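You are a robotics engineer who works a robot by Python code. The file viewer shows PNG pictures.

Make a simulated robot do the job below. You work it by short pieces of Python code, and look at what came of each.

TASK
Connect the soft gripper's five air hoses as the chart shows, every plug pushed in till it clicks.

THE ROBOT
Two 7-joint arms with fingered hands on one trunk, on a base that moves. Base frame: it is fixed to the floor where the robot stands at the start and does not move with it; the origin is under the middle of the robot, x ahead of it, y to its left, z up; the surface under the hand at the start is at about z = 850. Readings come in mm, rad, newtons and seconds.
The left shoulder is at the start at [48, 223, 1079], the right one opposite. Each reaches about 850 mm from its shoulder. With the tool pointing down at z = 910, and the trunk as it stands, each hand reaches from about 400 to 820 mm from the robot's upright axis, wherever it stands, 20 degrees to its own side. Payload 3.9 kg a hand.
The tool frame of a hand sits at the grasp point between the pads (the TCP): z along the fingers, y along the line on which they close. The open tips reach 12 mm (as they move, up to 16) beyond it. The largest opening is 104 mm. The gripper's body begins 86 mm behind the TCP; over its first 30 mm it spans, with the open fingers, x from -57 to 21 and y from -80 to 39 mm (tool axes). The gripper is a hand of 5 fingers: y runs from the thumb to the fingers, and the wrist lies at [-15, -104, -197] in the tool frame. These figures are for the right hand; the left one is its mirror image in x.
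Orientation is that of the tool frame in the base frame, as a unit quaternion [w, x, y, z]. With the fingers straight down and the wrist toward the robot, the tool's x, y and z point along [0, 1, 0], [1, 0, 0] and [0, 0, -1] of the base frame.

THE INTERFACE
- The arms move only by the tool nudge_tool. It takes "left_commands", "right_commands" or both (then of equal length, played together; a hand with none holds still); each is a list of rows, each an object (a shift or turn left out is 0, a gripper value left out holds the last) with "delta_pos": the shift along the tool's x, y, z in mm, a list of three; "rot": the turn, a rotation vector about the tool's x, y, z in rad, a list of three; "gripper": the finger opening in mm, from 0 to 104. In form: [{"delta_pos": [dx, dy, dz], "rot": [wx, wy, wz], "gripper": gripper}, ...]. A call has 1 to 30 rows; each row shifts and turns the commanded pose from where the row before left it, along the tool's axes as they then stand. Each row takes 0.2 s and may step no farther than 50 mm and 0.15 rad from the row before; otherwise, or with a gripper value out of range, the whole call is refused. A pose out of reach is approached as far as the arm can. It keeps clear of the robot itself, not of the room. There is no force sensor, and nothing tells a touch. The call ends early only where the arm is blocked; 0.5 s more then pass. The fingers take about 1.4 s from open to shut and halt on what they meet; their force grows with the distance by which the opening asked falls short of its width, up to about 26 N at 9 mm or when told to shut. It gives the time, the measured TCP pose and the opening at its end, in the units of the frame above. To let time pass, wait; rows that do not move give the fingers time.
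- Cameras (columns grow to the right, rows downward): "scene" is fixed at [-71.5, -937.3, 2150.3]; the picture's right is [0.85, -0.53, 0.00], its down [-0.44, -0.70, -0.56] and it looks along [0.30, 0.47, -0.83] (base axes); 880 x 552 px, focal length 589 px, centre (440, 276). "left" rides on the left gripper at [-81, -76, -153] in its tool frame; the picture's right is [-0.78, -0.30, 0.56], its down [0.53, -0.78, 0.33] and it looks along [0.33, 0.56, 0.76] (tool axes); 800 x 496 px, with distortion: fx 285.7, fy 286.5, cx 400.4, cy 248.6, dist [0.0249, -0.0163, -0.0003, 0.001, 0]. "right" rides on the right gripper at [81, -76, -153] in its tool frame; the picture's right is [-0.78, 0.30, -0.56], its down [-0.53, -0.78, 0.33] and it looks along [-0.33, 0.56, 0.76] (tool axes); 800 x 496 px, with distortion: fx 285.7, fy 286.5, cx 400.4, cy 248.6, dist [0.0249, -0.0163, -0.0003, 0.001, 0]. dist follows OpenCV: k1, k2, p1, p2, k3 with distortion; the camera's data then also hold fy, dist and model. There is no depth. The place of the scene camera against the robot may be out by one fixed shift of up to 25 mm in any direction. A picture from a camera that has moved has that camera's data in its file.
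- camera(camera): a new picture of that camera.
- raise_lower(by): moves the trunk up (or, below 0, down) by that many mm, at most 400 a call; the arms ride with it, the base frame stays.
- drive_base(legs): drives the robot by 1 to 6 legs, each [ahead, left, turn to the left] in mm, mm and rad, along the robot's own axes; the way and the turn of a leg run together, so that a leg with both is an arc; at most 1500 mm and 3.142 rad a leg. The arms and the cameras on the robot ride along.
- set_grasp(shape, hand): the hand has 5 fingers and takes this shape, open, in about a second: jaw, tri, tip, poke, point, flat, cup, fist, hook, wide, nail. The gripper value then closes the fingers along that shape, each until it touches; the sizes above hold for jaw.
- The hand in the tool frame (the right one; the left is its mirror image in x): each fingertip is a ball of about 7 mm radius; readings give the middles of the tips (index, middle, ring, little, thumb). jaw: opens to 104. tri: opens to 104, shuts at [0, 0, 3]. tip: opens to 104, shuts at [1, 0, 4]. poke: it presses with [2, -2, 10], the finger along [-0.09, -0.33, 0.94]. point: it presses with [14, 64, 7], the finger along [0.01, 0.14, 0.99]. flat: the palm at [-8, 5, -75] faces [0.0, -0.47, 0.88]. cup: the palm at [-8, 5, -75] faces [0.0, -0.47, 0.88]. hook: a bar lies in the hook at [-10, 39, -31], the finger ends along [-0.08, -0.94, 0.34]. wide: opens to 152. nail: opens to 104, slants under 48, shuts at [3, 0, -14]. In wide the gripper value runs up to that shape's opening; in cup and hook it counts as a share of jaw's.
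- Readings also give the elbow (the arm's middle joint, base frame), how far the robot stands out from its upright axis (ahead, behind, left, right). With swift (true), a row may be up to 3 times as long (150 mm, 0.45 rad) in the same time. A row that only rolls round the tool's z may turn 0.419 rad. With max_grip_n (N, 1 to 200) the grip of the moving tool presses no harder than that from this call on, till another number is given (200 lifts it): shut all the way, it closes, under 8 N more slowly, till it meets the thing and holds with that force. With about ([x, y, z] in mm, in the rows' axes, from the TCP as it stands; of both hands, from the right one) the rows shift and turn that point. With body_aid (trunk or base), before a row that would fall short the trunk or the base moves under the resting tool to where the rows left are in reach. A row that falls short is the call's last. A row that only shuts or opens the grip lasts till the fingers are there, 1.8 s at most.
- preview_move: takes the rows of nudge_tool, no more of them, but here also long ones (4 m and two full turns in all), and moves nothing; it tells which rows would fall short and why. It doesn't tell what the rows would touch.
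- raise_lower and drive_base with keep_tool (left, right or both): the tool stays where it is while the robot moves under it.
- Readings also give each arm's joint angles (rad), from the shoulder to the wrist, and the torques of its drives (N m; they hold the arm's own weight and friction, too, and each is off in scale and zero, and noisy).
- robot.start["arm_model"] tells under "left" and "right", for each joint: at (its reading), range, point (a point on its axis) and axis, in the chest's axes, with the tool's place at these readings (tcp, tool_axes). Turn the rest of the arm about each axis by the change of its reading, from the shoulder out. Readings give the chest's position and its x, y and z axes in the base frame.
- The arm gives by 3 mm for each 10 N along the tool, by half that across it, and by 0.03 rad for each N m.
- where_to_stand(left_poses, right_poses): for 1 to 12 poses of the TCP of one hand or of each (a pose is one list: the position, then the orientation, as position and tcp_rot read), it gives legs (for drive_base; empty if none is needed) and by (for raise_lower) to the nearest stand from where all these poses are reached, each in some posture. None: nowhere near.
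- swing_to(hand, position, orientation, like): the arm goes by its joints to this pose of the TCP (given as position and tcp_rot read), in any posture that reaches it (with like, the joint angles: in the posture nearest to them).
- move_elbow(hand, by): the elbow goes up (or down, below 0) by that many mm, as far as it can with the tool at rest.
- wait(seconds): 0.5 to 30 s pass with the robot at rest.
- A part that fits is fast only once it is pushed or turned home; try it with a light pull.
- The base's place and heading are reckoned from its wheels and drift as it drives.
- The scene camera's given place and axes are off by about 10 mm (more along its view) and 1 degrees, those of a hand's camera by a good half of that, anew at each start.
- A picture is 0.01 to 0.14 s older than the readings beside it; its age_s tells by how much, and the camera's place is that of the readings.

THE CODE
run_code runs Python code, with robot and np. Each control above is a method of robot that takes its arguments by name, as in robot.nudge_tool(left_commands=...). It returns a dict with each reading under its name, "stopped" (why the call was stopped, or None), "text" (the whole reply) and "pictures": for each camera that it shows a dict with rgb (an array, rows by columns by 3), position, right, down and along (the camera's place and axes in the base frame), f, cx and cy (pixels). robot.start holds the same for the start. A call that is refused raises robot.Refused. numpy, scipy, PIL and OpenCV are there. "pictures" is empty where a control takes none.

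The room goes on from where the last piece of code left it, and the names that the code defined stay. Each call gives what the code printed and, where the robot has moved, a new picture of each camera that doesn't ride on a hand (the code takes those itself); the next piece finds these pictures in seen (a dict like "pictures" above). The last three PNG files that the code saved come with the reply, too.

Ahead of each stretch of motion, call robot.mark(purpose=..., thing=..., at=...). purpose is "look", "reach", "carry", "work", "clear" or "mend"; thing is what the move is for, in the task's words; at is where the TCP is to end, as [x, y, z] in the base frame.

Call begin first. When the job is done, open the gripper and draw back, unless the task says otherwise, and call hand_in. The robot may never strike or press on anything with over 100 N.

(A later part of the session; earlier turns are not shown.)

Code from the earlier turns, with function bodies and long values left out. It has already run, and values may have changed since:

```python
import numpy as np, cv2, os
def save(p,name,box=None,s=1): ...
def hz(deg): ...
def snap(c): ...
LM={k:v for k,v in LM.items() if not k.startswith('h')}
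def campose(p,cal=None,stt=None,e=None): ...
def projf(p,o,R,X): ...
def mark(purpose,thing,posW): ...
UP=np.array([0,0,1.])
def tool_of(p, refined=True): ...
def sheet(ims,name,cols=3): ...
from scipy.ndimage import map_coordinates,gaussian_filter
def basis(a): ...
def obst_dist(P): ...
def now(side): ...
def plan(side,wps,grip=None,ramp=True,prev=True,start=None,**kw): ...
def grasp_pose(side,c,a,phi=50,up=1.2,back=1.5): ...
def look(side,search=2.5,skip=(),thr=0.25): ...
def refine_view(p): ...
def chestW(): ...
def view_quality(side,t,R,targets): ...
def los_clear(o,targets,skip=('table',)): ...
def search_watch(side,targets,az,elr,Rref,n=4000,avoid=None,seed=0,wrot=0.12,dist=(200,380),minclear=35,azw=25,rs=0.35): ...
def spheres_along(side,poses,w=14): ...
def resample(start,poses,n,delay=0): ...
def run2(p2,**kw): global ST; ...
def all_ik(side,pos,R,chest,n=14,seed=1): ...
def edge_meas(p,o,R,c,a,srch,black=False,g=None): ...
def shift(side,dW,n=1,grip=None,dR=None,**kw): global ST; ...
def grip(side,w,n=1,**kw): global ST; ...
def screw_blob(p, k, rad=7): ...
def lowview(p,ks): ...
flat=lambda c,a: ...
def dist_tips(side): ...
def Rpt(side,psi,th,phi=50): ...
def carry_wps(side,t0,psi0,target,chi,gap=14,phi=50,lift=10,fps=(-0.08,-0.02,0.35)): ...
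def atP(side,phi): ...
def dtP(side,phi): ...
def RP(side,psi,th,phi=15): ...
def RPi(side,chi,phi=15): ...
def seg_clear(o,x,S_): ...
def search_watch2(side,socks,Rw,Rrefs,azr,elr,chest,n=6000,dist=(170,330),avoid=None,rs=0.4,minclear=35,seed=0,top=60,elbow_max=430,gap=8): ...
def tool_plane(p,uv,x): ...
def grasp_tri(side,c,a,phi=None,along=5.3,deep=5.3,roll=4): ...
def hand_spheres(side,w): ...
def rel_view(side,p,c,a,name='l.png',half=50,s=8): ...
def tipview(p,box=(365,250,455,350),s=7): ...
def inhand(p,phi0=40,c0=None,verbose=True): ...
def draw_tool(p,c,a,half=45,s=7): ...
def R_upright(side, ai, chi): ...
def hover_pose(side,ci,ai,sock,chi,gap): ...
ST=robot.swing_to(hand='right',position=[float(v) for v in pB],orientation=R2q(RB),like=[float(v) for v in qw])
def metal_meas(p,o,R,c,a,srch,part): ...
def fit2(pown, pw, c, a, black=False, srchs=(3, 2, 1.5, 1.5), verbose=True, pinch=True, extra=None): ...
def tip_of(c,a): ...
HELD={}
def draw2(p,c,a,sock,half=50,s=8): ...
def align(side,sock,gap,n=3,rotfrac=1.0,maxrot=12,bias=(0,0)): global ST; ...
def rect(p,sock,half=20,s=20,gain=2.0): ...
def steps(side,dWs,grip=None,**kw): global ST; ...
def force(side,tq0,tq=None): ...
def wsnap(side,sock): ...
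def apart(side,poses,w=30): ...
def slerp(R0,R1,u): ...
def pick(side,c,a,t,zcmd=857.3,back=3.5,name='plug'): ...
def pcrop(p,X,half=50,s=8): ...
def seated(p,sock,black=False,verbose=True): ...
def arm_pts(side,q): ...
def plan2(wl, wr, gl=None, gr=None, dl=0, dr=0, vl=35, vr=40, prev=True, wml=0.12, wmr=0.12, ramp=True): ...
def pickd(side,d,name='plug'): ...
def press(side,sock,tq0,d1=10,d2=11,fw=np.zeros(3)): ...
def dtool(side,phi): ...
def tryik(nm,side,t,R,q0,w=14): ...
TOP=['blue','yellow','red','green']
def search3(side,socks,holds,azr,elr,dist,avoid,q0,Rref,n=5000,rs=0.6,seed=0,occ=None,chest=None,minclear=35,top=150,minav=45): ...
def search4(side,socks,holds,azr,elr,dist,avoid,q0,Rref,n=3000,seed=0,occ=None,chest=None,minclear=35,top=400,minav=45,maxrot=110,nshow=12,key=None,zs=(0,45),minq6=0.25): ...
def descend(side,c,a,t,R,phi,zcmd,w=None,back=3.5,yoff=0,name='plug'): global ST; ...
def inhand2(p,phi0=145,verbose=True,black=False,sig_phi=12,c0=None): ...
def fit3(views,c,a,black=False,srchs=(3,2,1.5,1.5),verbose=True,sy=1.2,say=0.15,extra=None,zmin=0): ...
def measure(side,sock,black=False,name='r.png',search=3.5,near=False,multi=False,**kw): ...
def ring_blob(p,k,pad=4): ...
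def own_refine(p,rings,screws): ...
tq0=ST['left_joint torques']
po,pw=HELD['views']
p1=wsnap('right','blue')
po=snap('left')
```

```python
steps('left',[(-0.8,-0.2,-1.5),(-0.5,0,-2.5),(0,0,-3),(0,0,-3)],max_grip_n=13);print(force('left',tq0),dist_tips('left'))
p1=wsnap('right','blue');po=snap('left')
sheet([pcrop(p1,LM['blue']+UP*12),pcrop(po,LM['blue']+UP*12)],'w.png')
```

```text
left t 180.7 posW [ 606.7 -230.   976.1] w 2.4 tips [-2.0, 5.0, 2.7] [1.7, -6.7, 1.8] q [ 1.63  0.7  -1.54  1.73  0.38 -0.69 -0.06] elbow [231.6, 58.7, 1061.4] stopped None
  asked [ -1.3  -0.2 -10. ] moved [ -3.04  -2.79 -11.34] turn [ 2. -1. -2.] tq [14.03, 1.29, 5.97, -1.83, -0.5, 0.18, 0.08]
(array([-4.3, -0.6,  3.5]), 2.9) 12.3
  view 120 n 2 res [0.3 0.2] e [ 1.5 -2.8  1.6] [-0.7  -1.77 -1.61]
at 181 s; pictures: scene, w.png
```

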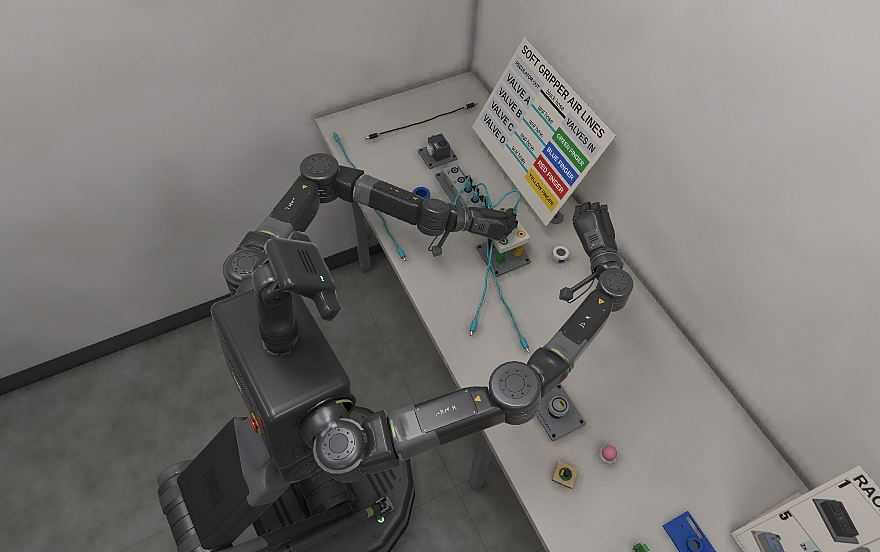

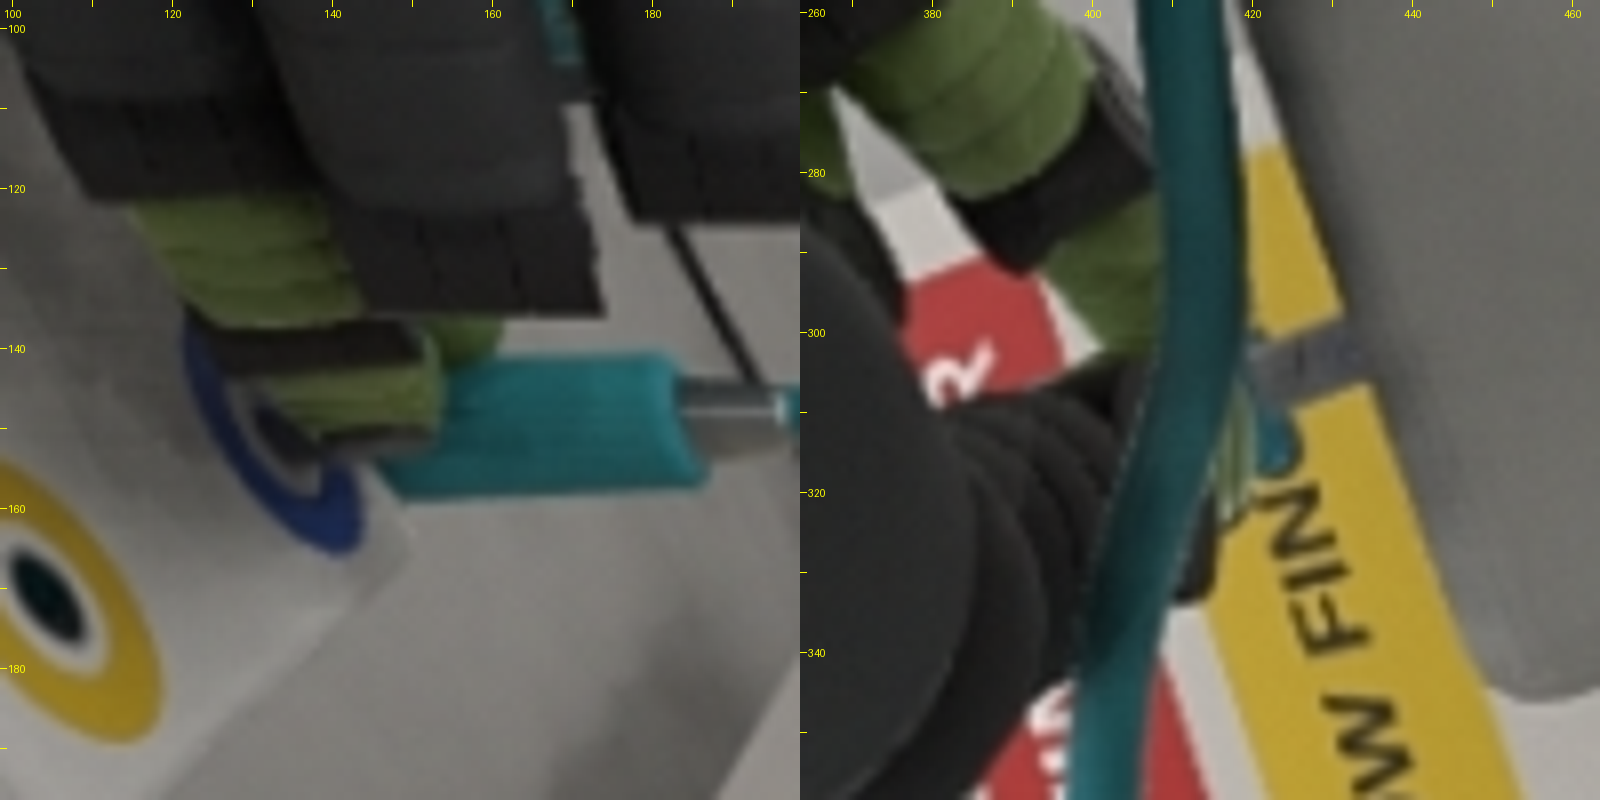

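```python
mark('mend','B hose plug in the blue port',LM['blue']+UP*26)
steps('left',[(-0.5,-0.2,0),(0,0,4),(0,0,5)],grip=24,max_grip_n=8)
p1=wsnap('right','blue');po=snap('left');own_refine(po,[],['gs_nl','gs_nr','vs_fr'])
sheet([pcrop(p1,LM['blue']+UP*18),pcrop(po,LM['blue']+UP*18)],'w.png')
```

```text
left t 182.6 posW [ 608.3 -228.9  981.7] w 24.9 tips [-0.3, 18.3, 3.7] [-0.2, -20.1, 2.4] q [ 1.67  0.7  -1.56  1.74  0.4  -0.69 -0.06] elbow [231.8, 61.1, 1069.7] stopped None
  asked [-0.5 -0.2  9. ] moved [0.06 2.71 7.21] turn [-1.  5.  3.] tq [16.29, 0.27, 7.24, -0.16, -0.6, 0.63, 0.05]
  view 122 n 3 res [1.3 0.5 0.9] e [-0.5 -0.8  0.9] [-1.14 -2.32 -2.01]
{'gs_nl': array([4.5, 0.7]), 'gs_nr': array([-4.5, -2.5]), 'vs_fr': array([2.3, 1.4])}
  view 123 n 3 res [2.6 8.2 0.8] e [ 2.6 -0.3  8.7] [ 1.38 -0.81  2.25]
at 184 s; pictures: scene, w.png
```

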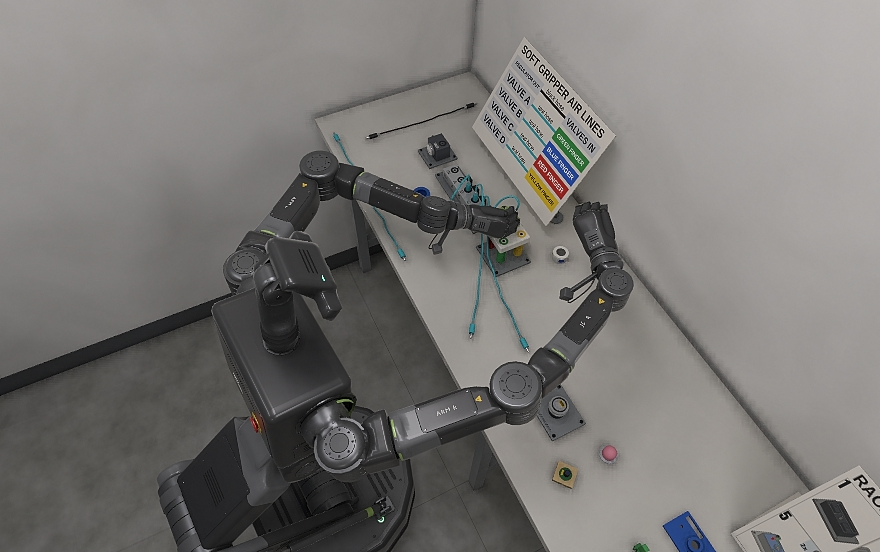

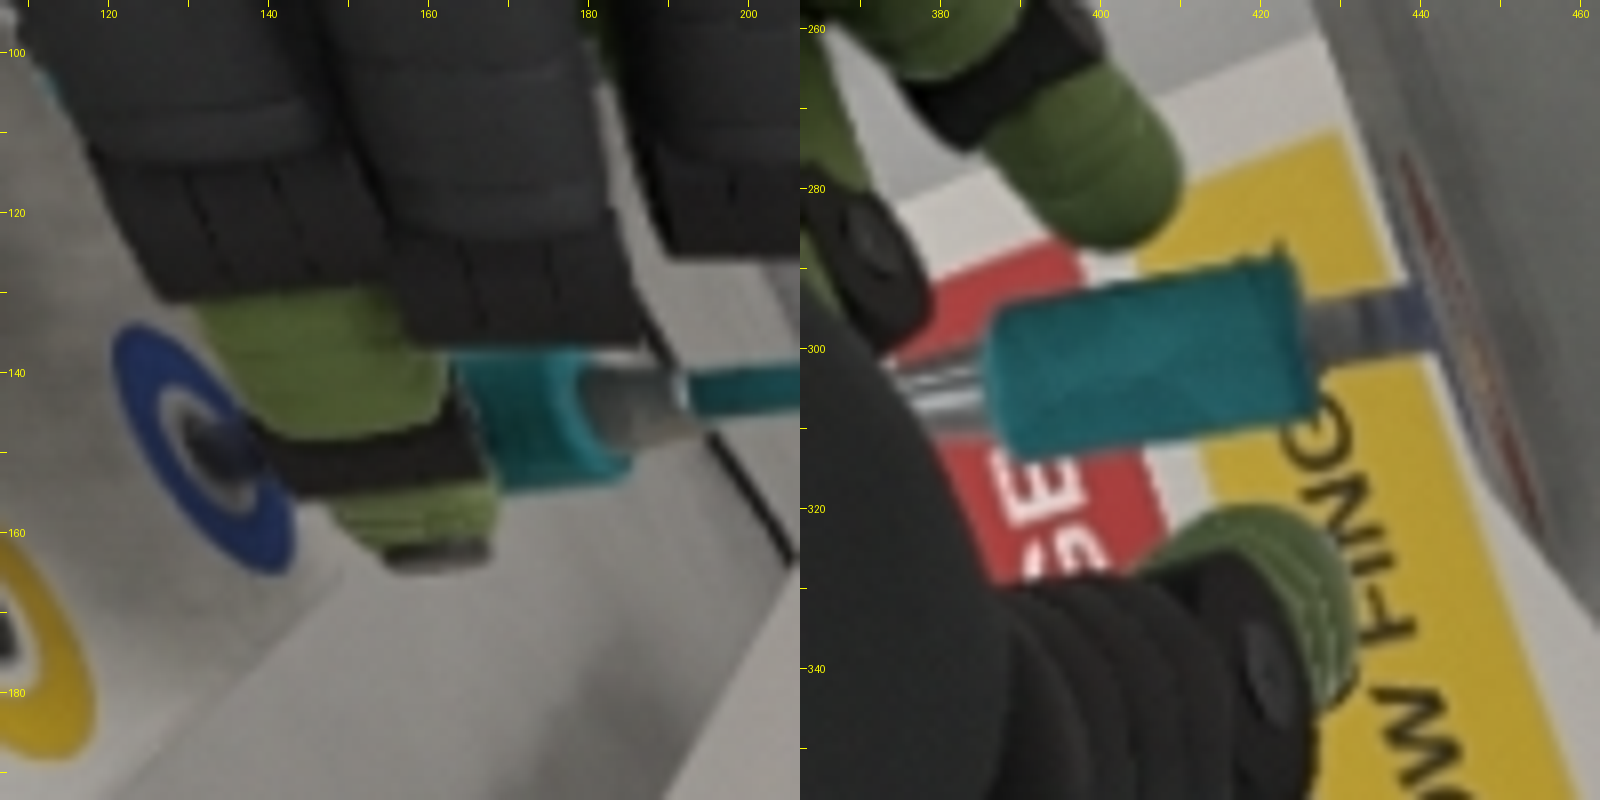

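```python
po['obs']={};po['e']=np.zeros(6)
a0=np.array([-0.13,0.1,-1.]);a0/=np.linalg.norm(a0);c0=LM['blue']-a0*22.5
c,a=fit3([po,p1],c0,a0,sy=50,say=5,zmin=LM['blue'][2]+0.5,srchs=(4,3,2,1.5))
print(c,(tip_of(c,a)-LM['blue']).round(2));t,R=tool_of(po);print(t)
sheet([draw2(p1,c,a,LM['blue']),draw2(po,c,a,LM['blue'])],'r.png');save(po,'o.png',s=2)
```

```text
fit n [21, 9, 19, 3, 8] rms 1.22 axis [-0.042  0.169 -0.985] in tool [3.2 3.1 9.3] phi 157.1 ay -0.215 along -1.6 out 6.9
[ 617.491 -230.088  981.273] [ 0.32  0.45 -2.98]
[ 607.209 -230.161  981.718]
at 184 s; pictures: r.png, o.png
```

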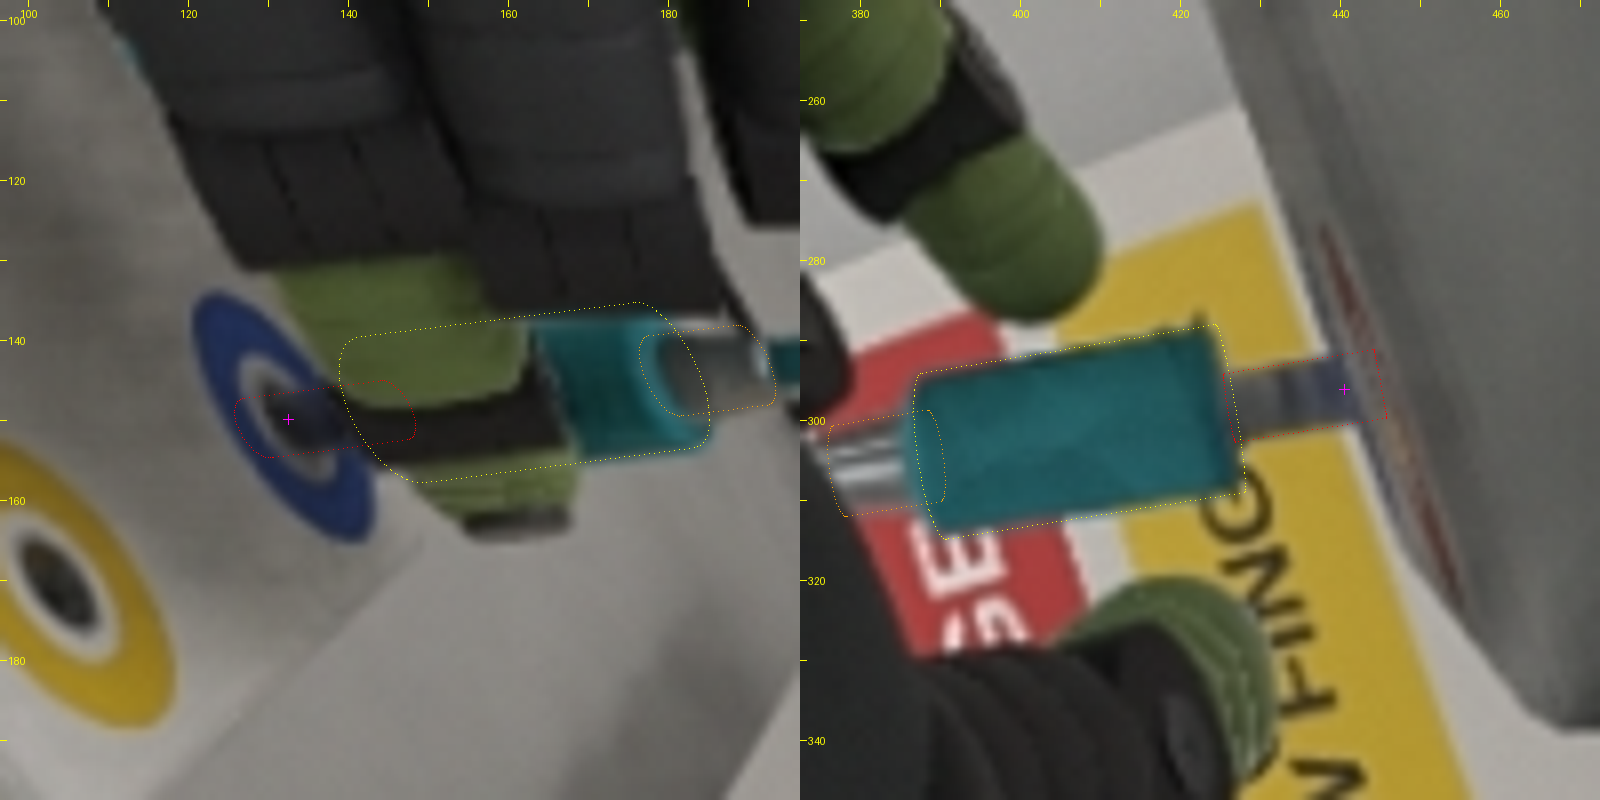

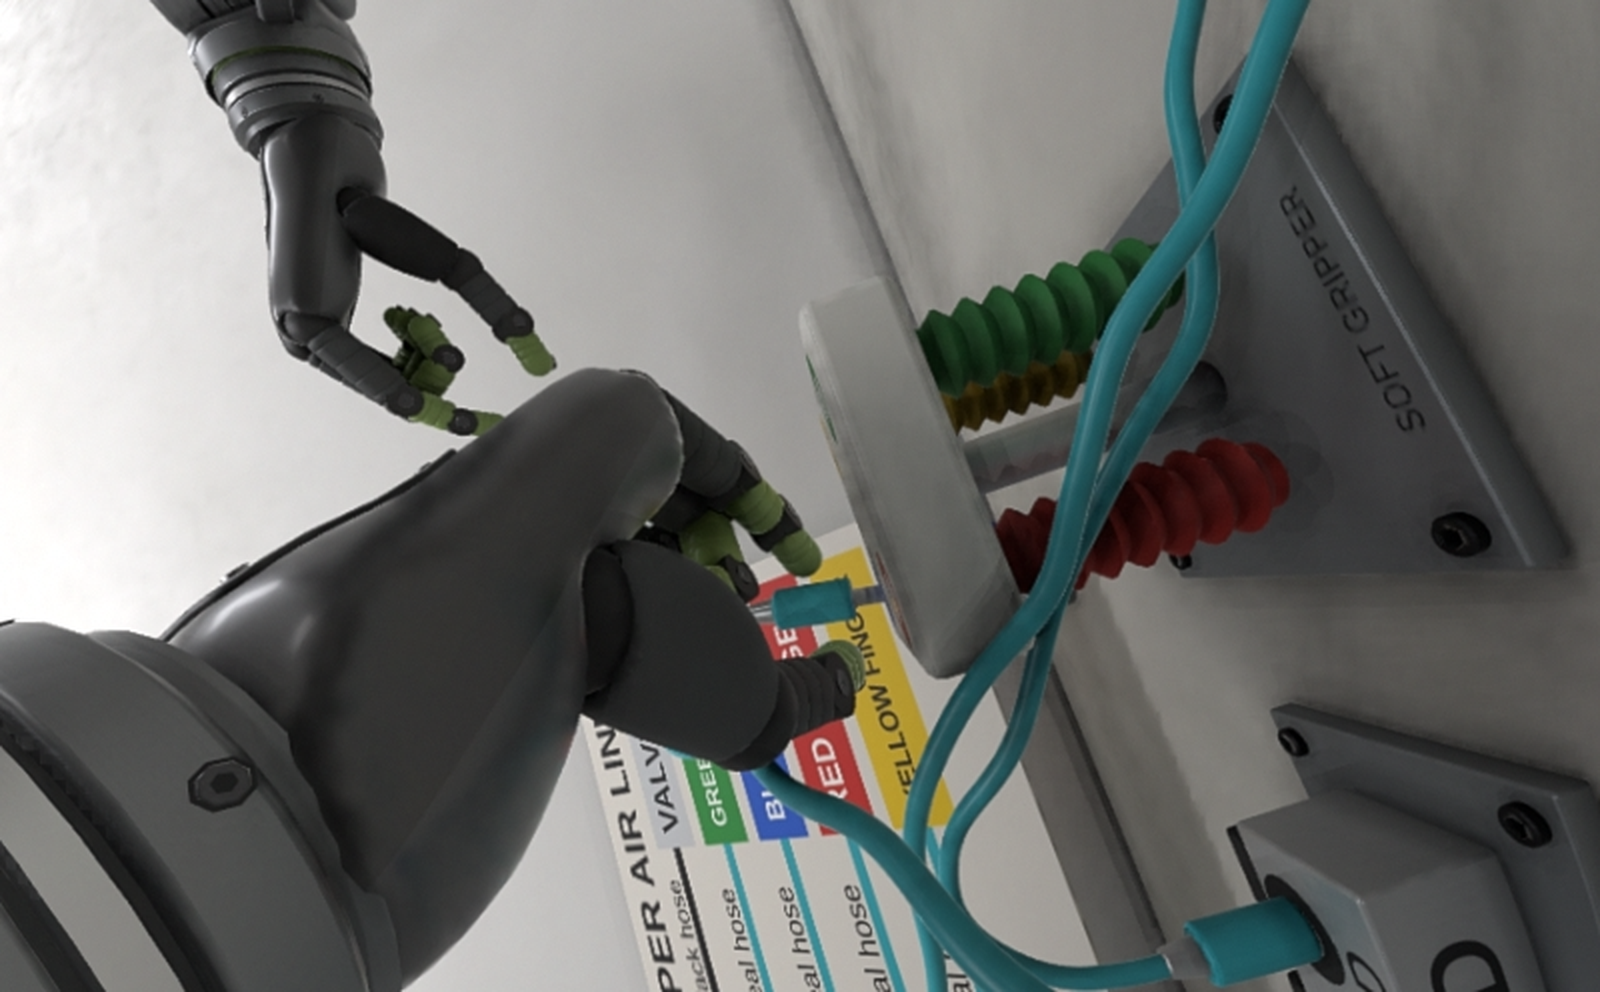

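```python
m=t+R@np.array([-0.7,-0.9,4.0]);goal=np.array([617.8,-228.8,986.2])+hz(18)*0.6;d=goal-m;print(d)
steps('left',[d*0.55,d*0.45])
p1=wsnap('right','blue');po=snap('left')
c,a=fit3([po,p1],c,a,sy=50,say=5,zmin=LM['blue'][2]+0.5,srchs=(3,2,1.5))
print(c,(tip_of(c,a)-LM['blue']).round(2));t,R=tool_of(po);print(t,t+R@np.array([-0.7,-0.9,4.0])-goal)
sheet([draw2(p1,c,a,LM['blue']),draw2(po,c,a,LM['blue'])],'r.png')
```

```text
[ 8.145 -0.287  6.68 ]
left t 185.2 posW [ 617.1 -229.6  988.7] w 24.9 tips [-0.3, 18.3, 3.7] [-0.2, -20.1, 2.4] q [ 1.69  0.69 -1.56  1.7   0.44 -0.68 -0.08] elbow [236.3, 55.1, 1075.4] stopped None
  asked [ 8.1 -0.3  6.7] moved [ 8.85 -3.16  7.26] turn [-0. -1. -2.] tq [16.84, -0.19, 7.04, -0.58, -0.58, 0.61, -0.01]
  view 124 n 4 res [0.8 0.3 0.6 1. ] e [-0.1 -0.   1.5] [-1.17 -2.18 -2.23]
fit n [9, 4, 11, 0, 1] rms 1.31 axis [-0.014  0.39  -0.921] in tool [-5.1 -0.5  4.4] phi 151.0 ay -0.415 along 4.3 out -1.0
[ 618.042 -232.425  982.694] [1.6  3.68 0.06]
[ 616.056 -233.32   989.094] [ 0.709 -2.877  0.7  ]
at 185 s; pictures: scene, r.png
```

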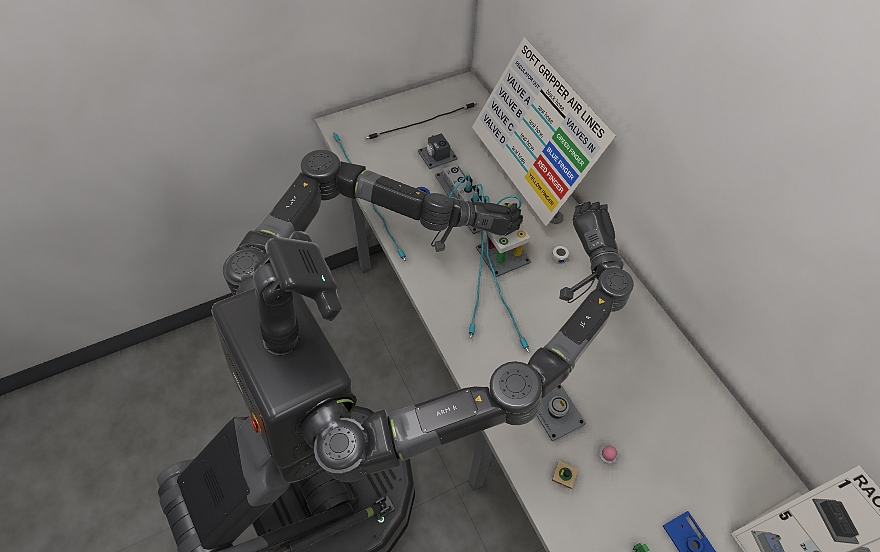

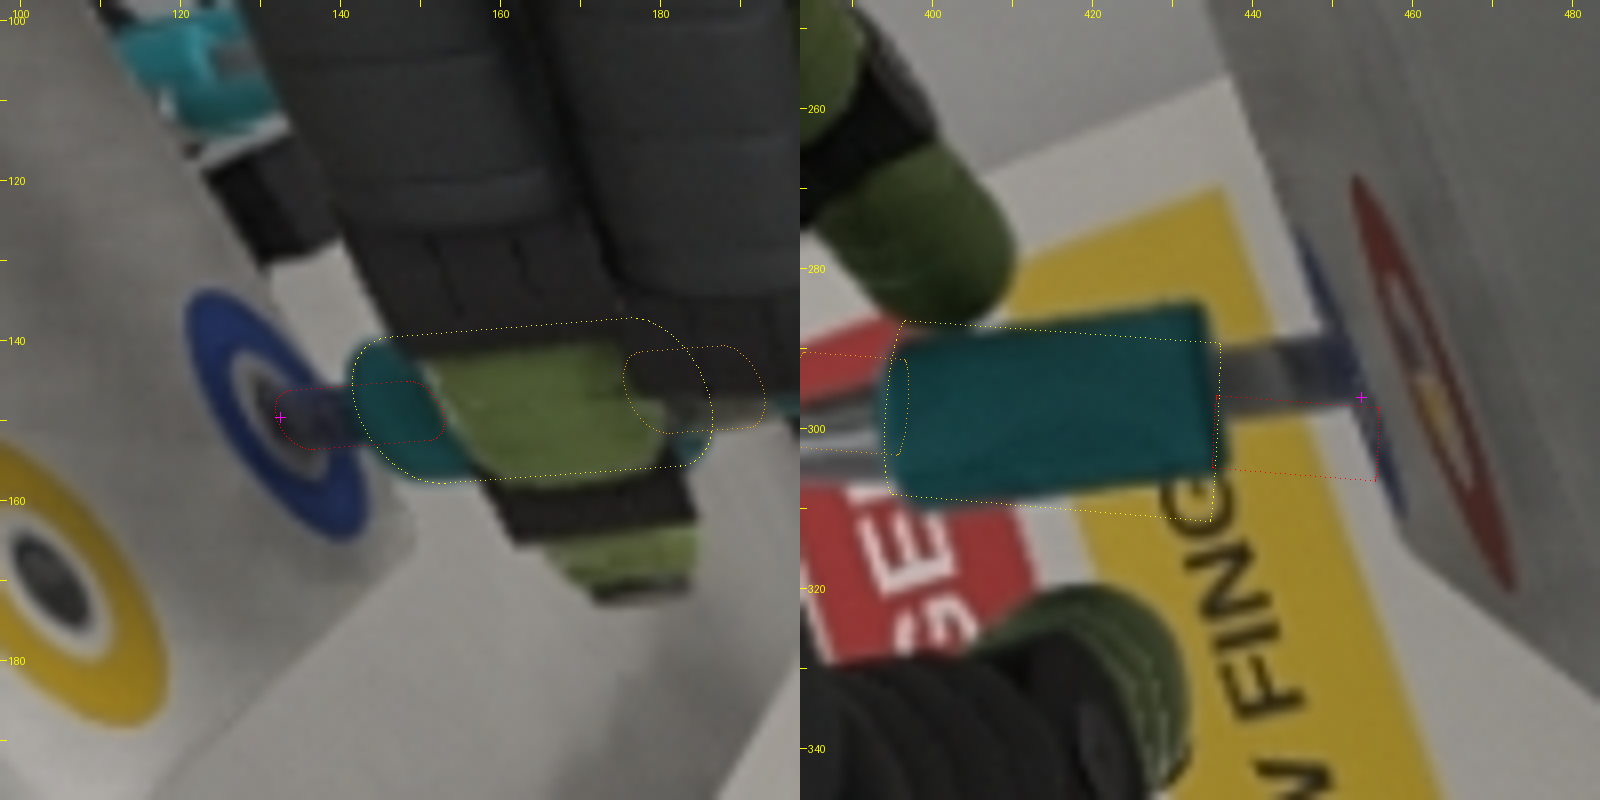

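```python
grip('left',0,n=6,max_grip_n=6);print(dist_tips('left'),force('left',tq0))
def ring_ends(p,k):
    # centre of a coloured ring seen at a grazing angle: middle of its two ends
    o,R=campose(p);X=LM[k];th=np.linspace(0,6.283,72);uv=projf(p,o,R,X+12*np.c_[np.cos(th),np.sin(th),0*th])[0];c0=projf(p,o,R,X)[0][0]
    e=np.linalg.svd(uv-uv.mean(0))[2][0];n=np.array([-e[1],e[0]]);s0=(uv-c0)@e;w0=np.abs((uv-c0)@n).max()
    S,N=np.meshgrid(np.arange(s0.min()-7,s0.max()+7,0.25),np.arange(-w0-5,w0+5,0.25));XY=c0+S[...,None]*e+N[...,None]*n
    r,g,b=[map_coordinates(p['rgb'][...,i].astype('f4'),[XY[...,1],XY[...,0]],order=1,mode='nearest') for i in range(3)]
    s={'red':r-(g+b)/2-np.abs(g-b),'green':g-np.maximum(r,b),'blue':b-np.maximum(r,g),'yellow':np.minimum(r,g)-b}[k]/(r+g+b+30)*3
    m=s>0.4*s.max();lo,hi=S[m].min(),S[m].max();ends=m&((S<lo+5)|(S>hi-5))
    nn=(N[m&(S<lo+5)].mean()+N[m&(S>hi-5)].mean())/2
    return c0+e*((lo+hi)/2-(s0.min()+s0.max())/2)+n*nn,(hi-lo)/(s0.max()-s0.min())
p1=wsnap('right','blue');po=snap('left')
for k in TOP: print(k,ring_ends(po,k),projf(po,*campose(po),LM[k])[0][0])
sheet([pcrop(p1,LM['blue']+UP*18),pcrop(po,LM['blue']+UP*18)],'w.png')
```

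```text
left t 187.6 posW [ 617.  -229.4  989.1] w 9.7 tips [-1.3, 10.1, 4.4] [-0.3, -14.2, 2.8] q [ 1.69  0.69 -1.56  1.7   0.44 -0.68 -0.08] elbow [235.5, 55.2, 1077.0] stopped None
24.4 (array([-1.5,  0.8,  0.4]), 0.2)
  view 126 n 4 res [0.8 0.4 0.5 0.9] e [-0.3  0.1  1.3] [-1.37 -2.25 -2.17]
blue (array([452.749, 291.9  ]), np.float64(0.7416562630354196)) [454.06  295.561]
yellow (array([424.871, 215.714]), np.float64(0.9128988487280943)) [426.045 218.896]
red (array([463.194, 293.335]), np.float64(0.9470567890624169)) [464.147 297.24 ]
green (array([423.63 , 187.043]), np.float64(0.9239326885017379)) [424.839 191.419]
at 188 s; pictures: scene, w.png
```

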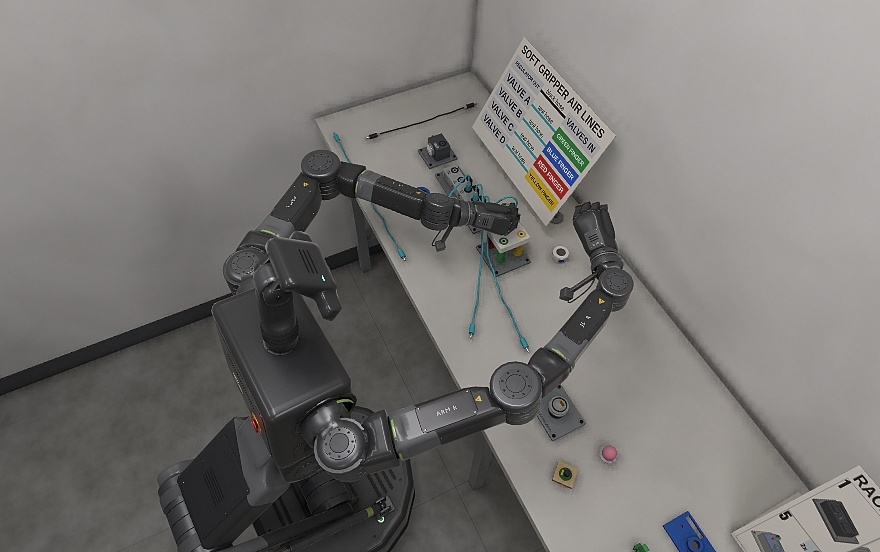

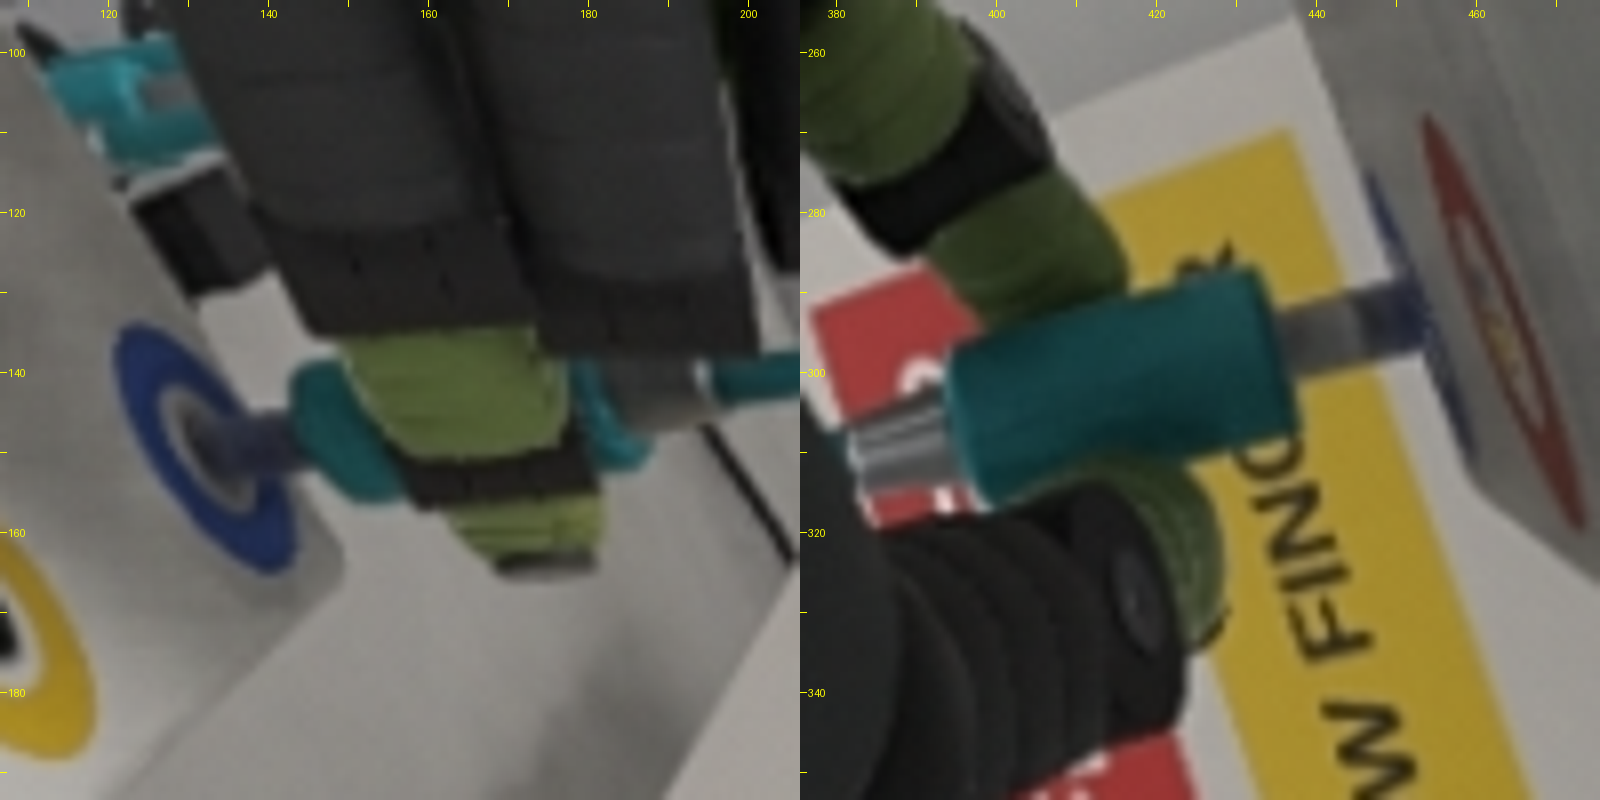

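```python
def top_refine(p,ks):
    p['obs']={};o,R=campose(p,e=np.zeros(6))
    for k in ks:
        if o[2]<LM[k][2]+3: continue
        b,f=ring_ends(p,k)
        if 0.88<f<1.08: p['obs'][k]=b
    refine_view(p)
top_refine(po,['red','green','yellow'])
a0=np.array([-0.09,0.08,-1.]);a0/=np.linalg.norm(a0);c0=LM['blue']-a0*23.3
c,a=fit3([po,p1],c0,a0,zmin=LM['blue'][2]+0.5,srchs=(3,2,1.5))
print(c,(tip_of(c,a)-LM['blue']).round(2));t,R=tool_of(po);print(t)
sheet([draw2(p1,c,a,LM['blue']),draw2(po,c,a,LM['blue'])],'r.png')
```

```text
view 127 n 3 res [0.3 0.2 0.8] e [-1.6  2.1  0.7] [0.37 1.64 0.91]
fit n [8, 12, 12, 1, 5] rms 0.97 axis [-0.046  0.067 -0.997] in tool [-4.7 -3.1  3.7] phi 159.1 ay -0.119 along 3.8 out -1.3
[ 618.001 -228.126  983.581] [ 0.75 -0.14 -0.97]
[ 617.32  -231.317  989.441]
at 188 s; pictures: r.png
```

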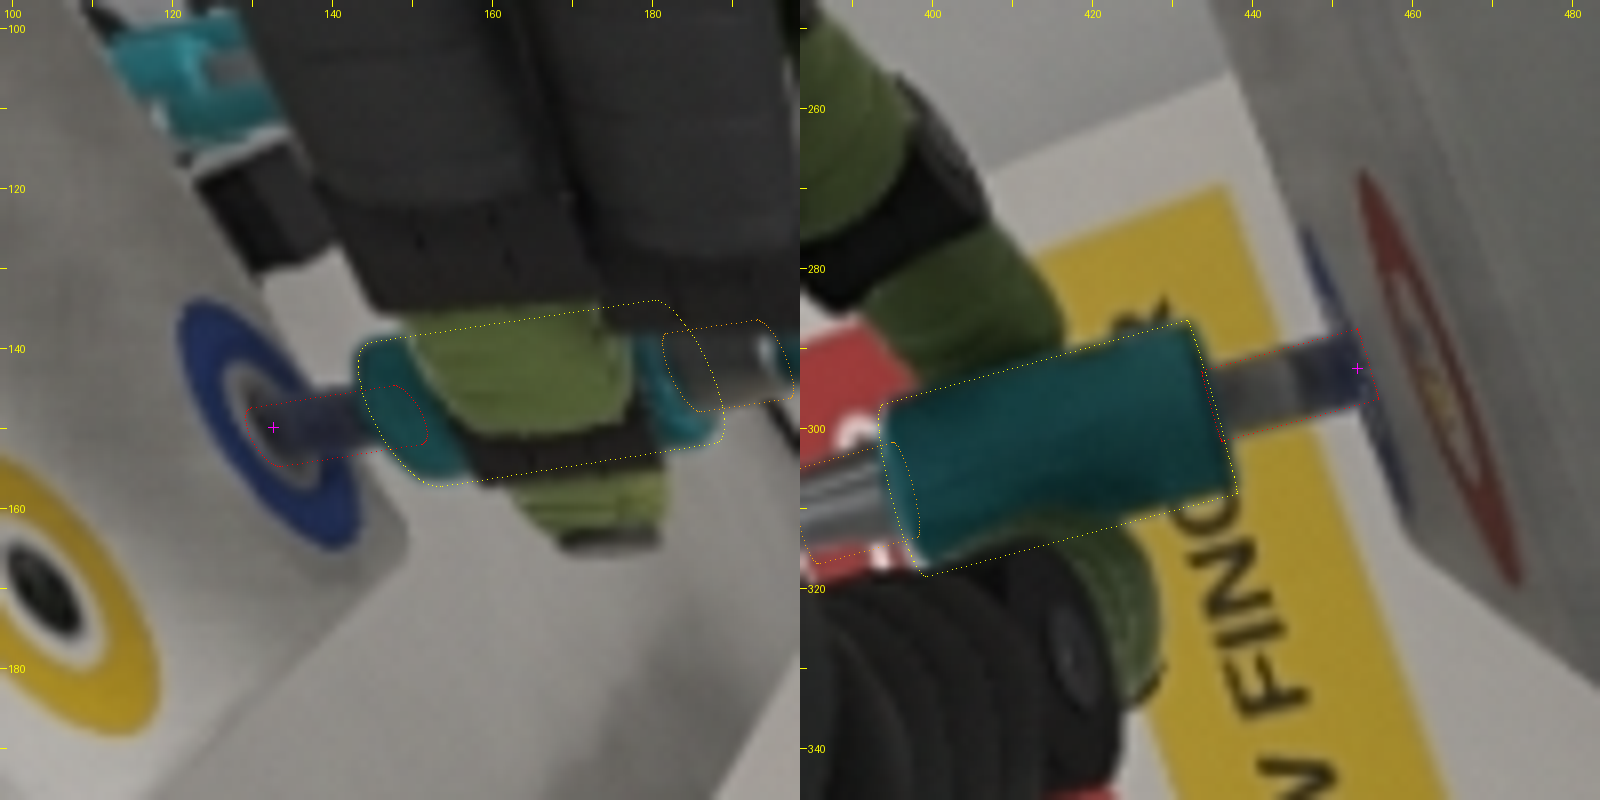

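```python
mark('work','B hose plug into the blue port',LM['blue']+UP*17)
steps('left',[(-0.9,0.9,-1.5),(-1.0,1.0,-2),(0,0,-2.5)],max_grip_n=11);print(force('left',tq0),dist_tips('left'))
def both(side,sock,name='w.png',z=14):
    other='left' if side=='right' else 'right'
    p1=wsnap(other,sock);po=snap(side);sheet([pcrop(p1,LM[sock]+UP*z),pcrop(po,LM[sock]+UP*z)],name);return po,p1
po,p1=both('left','blue')
```

```text
left t 188.5 posW [ 615.7 -228.3  986.5] w 7.9 tips [-1.3, 10.1, 4.4] [1.0, -13.0, 2.8] q [ 1.67  0.69 -1.56  1.7   0.42 -0.67 -0.08] elbow [235.0, 58.0, 1074.9] stopped None
  asked [-1.9  1.9 -6. ] moved [-0.9   1.97 -3.53] turn [-0. -4. -1.] tq [13.34, 0.11, 5.45, -0.95, -0.17, 0.12, 0.18]
(array([-3.3,  0.9,  4.5]), 3.9) 23.3
  view 128 n 4 res [0.7 0.4 0.5 0.6] e [-0.3 -0.1  1.3] [-1.29 -2.27 -2.13]
at 189 s; pictures: scene, w.png
```

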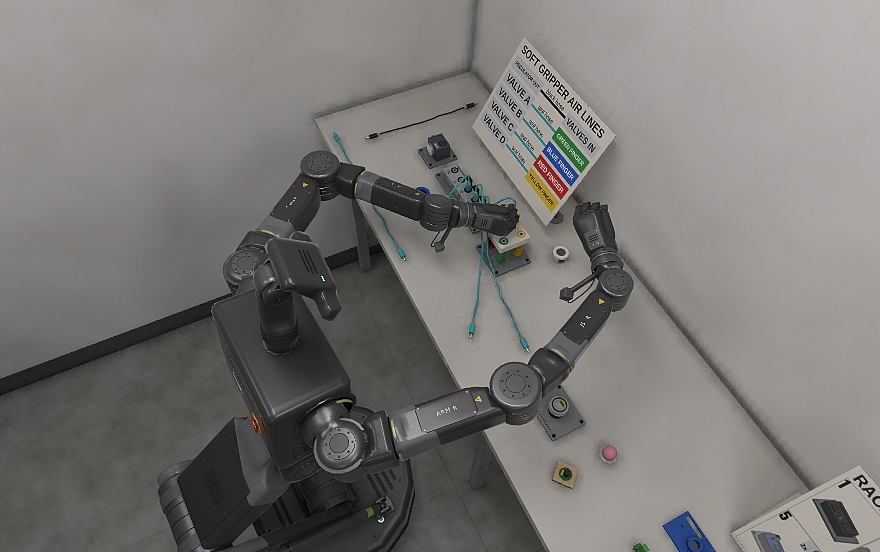

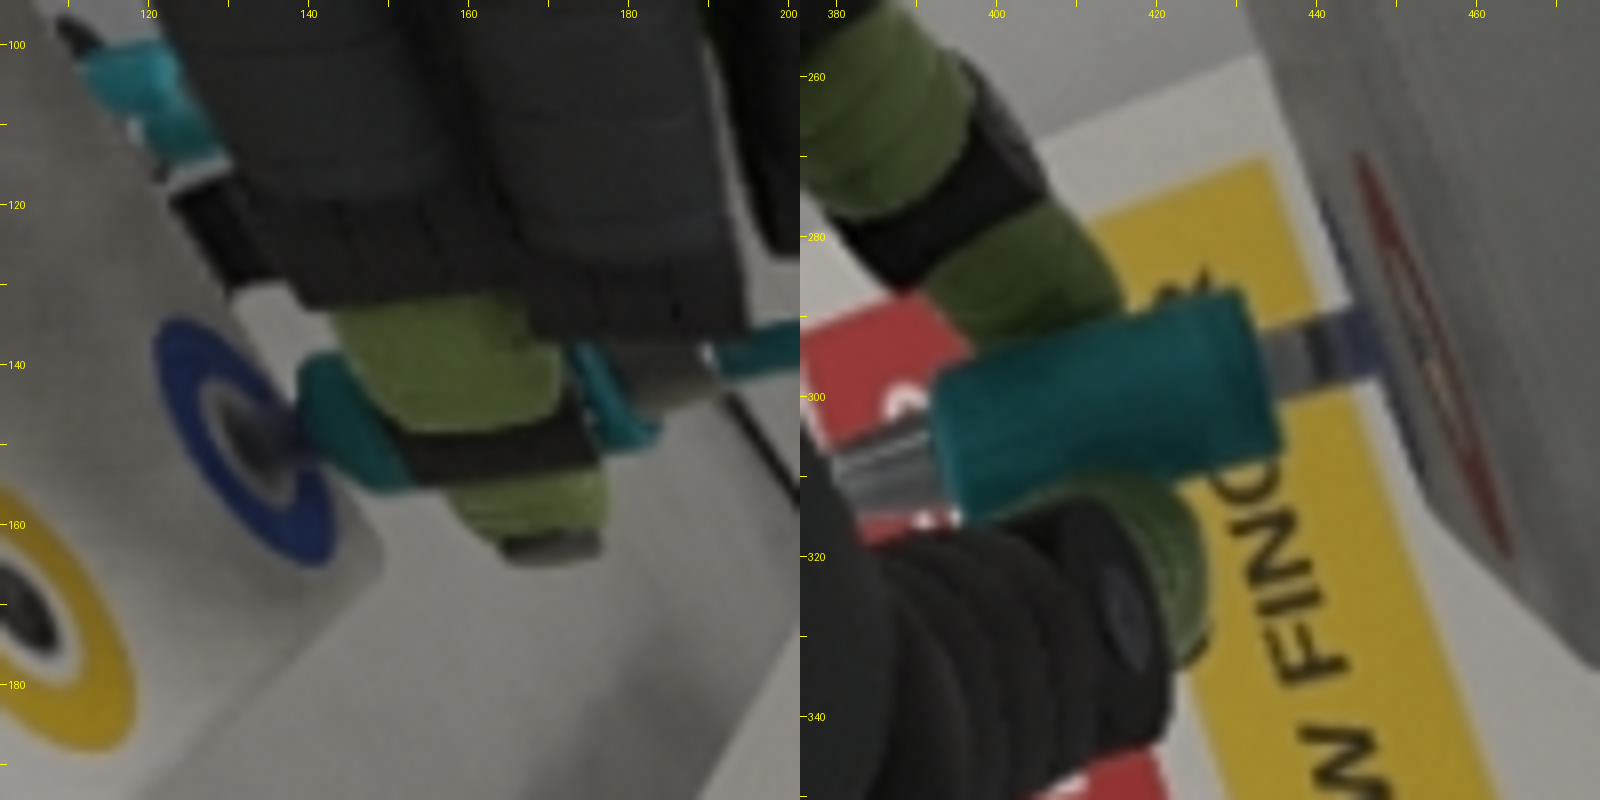

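```python
steps('left',[(-0.3,0.7,-1.2),(-0.2,0.7,-2.8),(0,0,-3),(0,0,-3)],max_grip_n=16);F=force('left',tq0);print(F,dist_tips('left'))
po,p1=both('left','blue','r.png')
if dist_tips('left')>19 and F[1]<13:
    steps('left',[(0,0,-1.5),(0,0,-3),(0,0,-3),(0,0,-3)],max_grip_n=21);print(force('left',tq0),dist_tips('left'))
    po,p1=both('left','blue')
```

```text
left t 189.8 posW [ 614.6 -227.3  980.2] w 6.4 tips [-2.9, 10.7, 5.1] [4.9, -11.0, 2.1] q [ 1.65  0.7  -1.55  1.7   0.38 -0.66 -0.06] elbow [232.3, 58.4, 1068.5] stopped None
  asked [ -0.5   1.4 -10. ] moved [-0.96  0.78 -5.53] turn [-4. -8. -3.] tq [8.97, 1.45, 2.04, -0.33, 0.82, -0.38, 0.35]
(array([ 2.9, -1.9, 10.2]), 10.8) 23.3
  view 130 n 3 res [0.7 0.5 0.4] e [ 0.7 -0.8  0.8] [-0.6  -3.04 -0.64]
left t 190.9 posW [ 614.1 -227.1  974.5] w 5.0 tips [-1.4, 11.5, 5.0] [9.4, -10.0, 0.8] q [ 1.62  0.7  -1.54  1.7   0.35 -0.66 -0.05] elbow [233.3, 60.1, 1058.2] stopped None
  asked [  0.    0.  -10.5] moved [-0.9  -0.86 -6.37] turn [-6. -5.  1.] tq [4.78, 0.49, -1.48, -0.58, 1.84, -0.67, 0.54]
(array([ 0.6, -0.1, 17.4]), 17.5) 24.4
  view 132 n 2 res [0.3 0.1] e [ 2.  -1.2  1.7] [-0.38 -2.66 -0.65]
at 191 s; pictures: scene, r.png, w.png
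```

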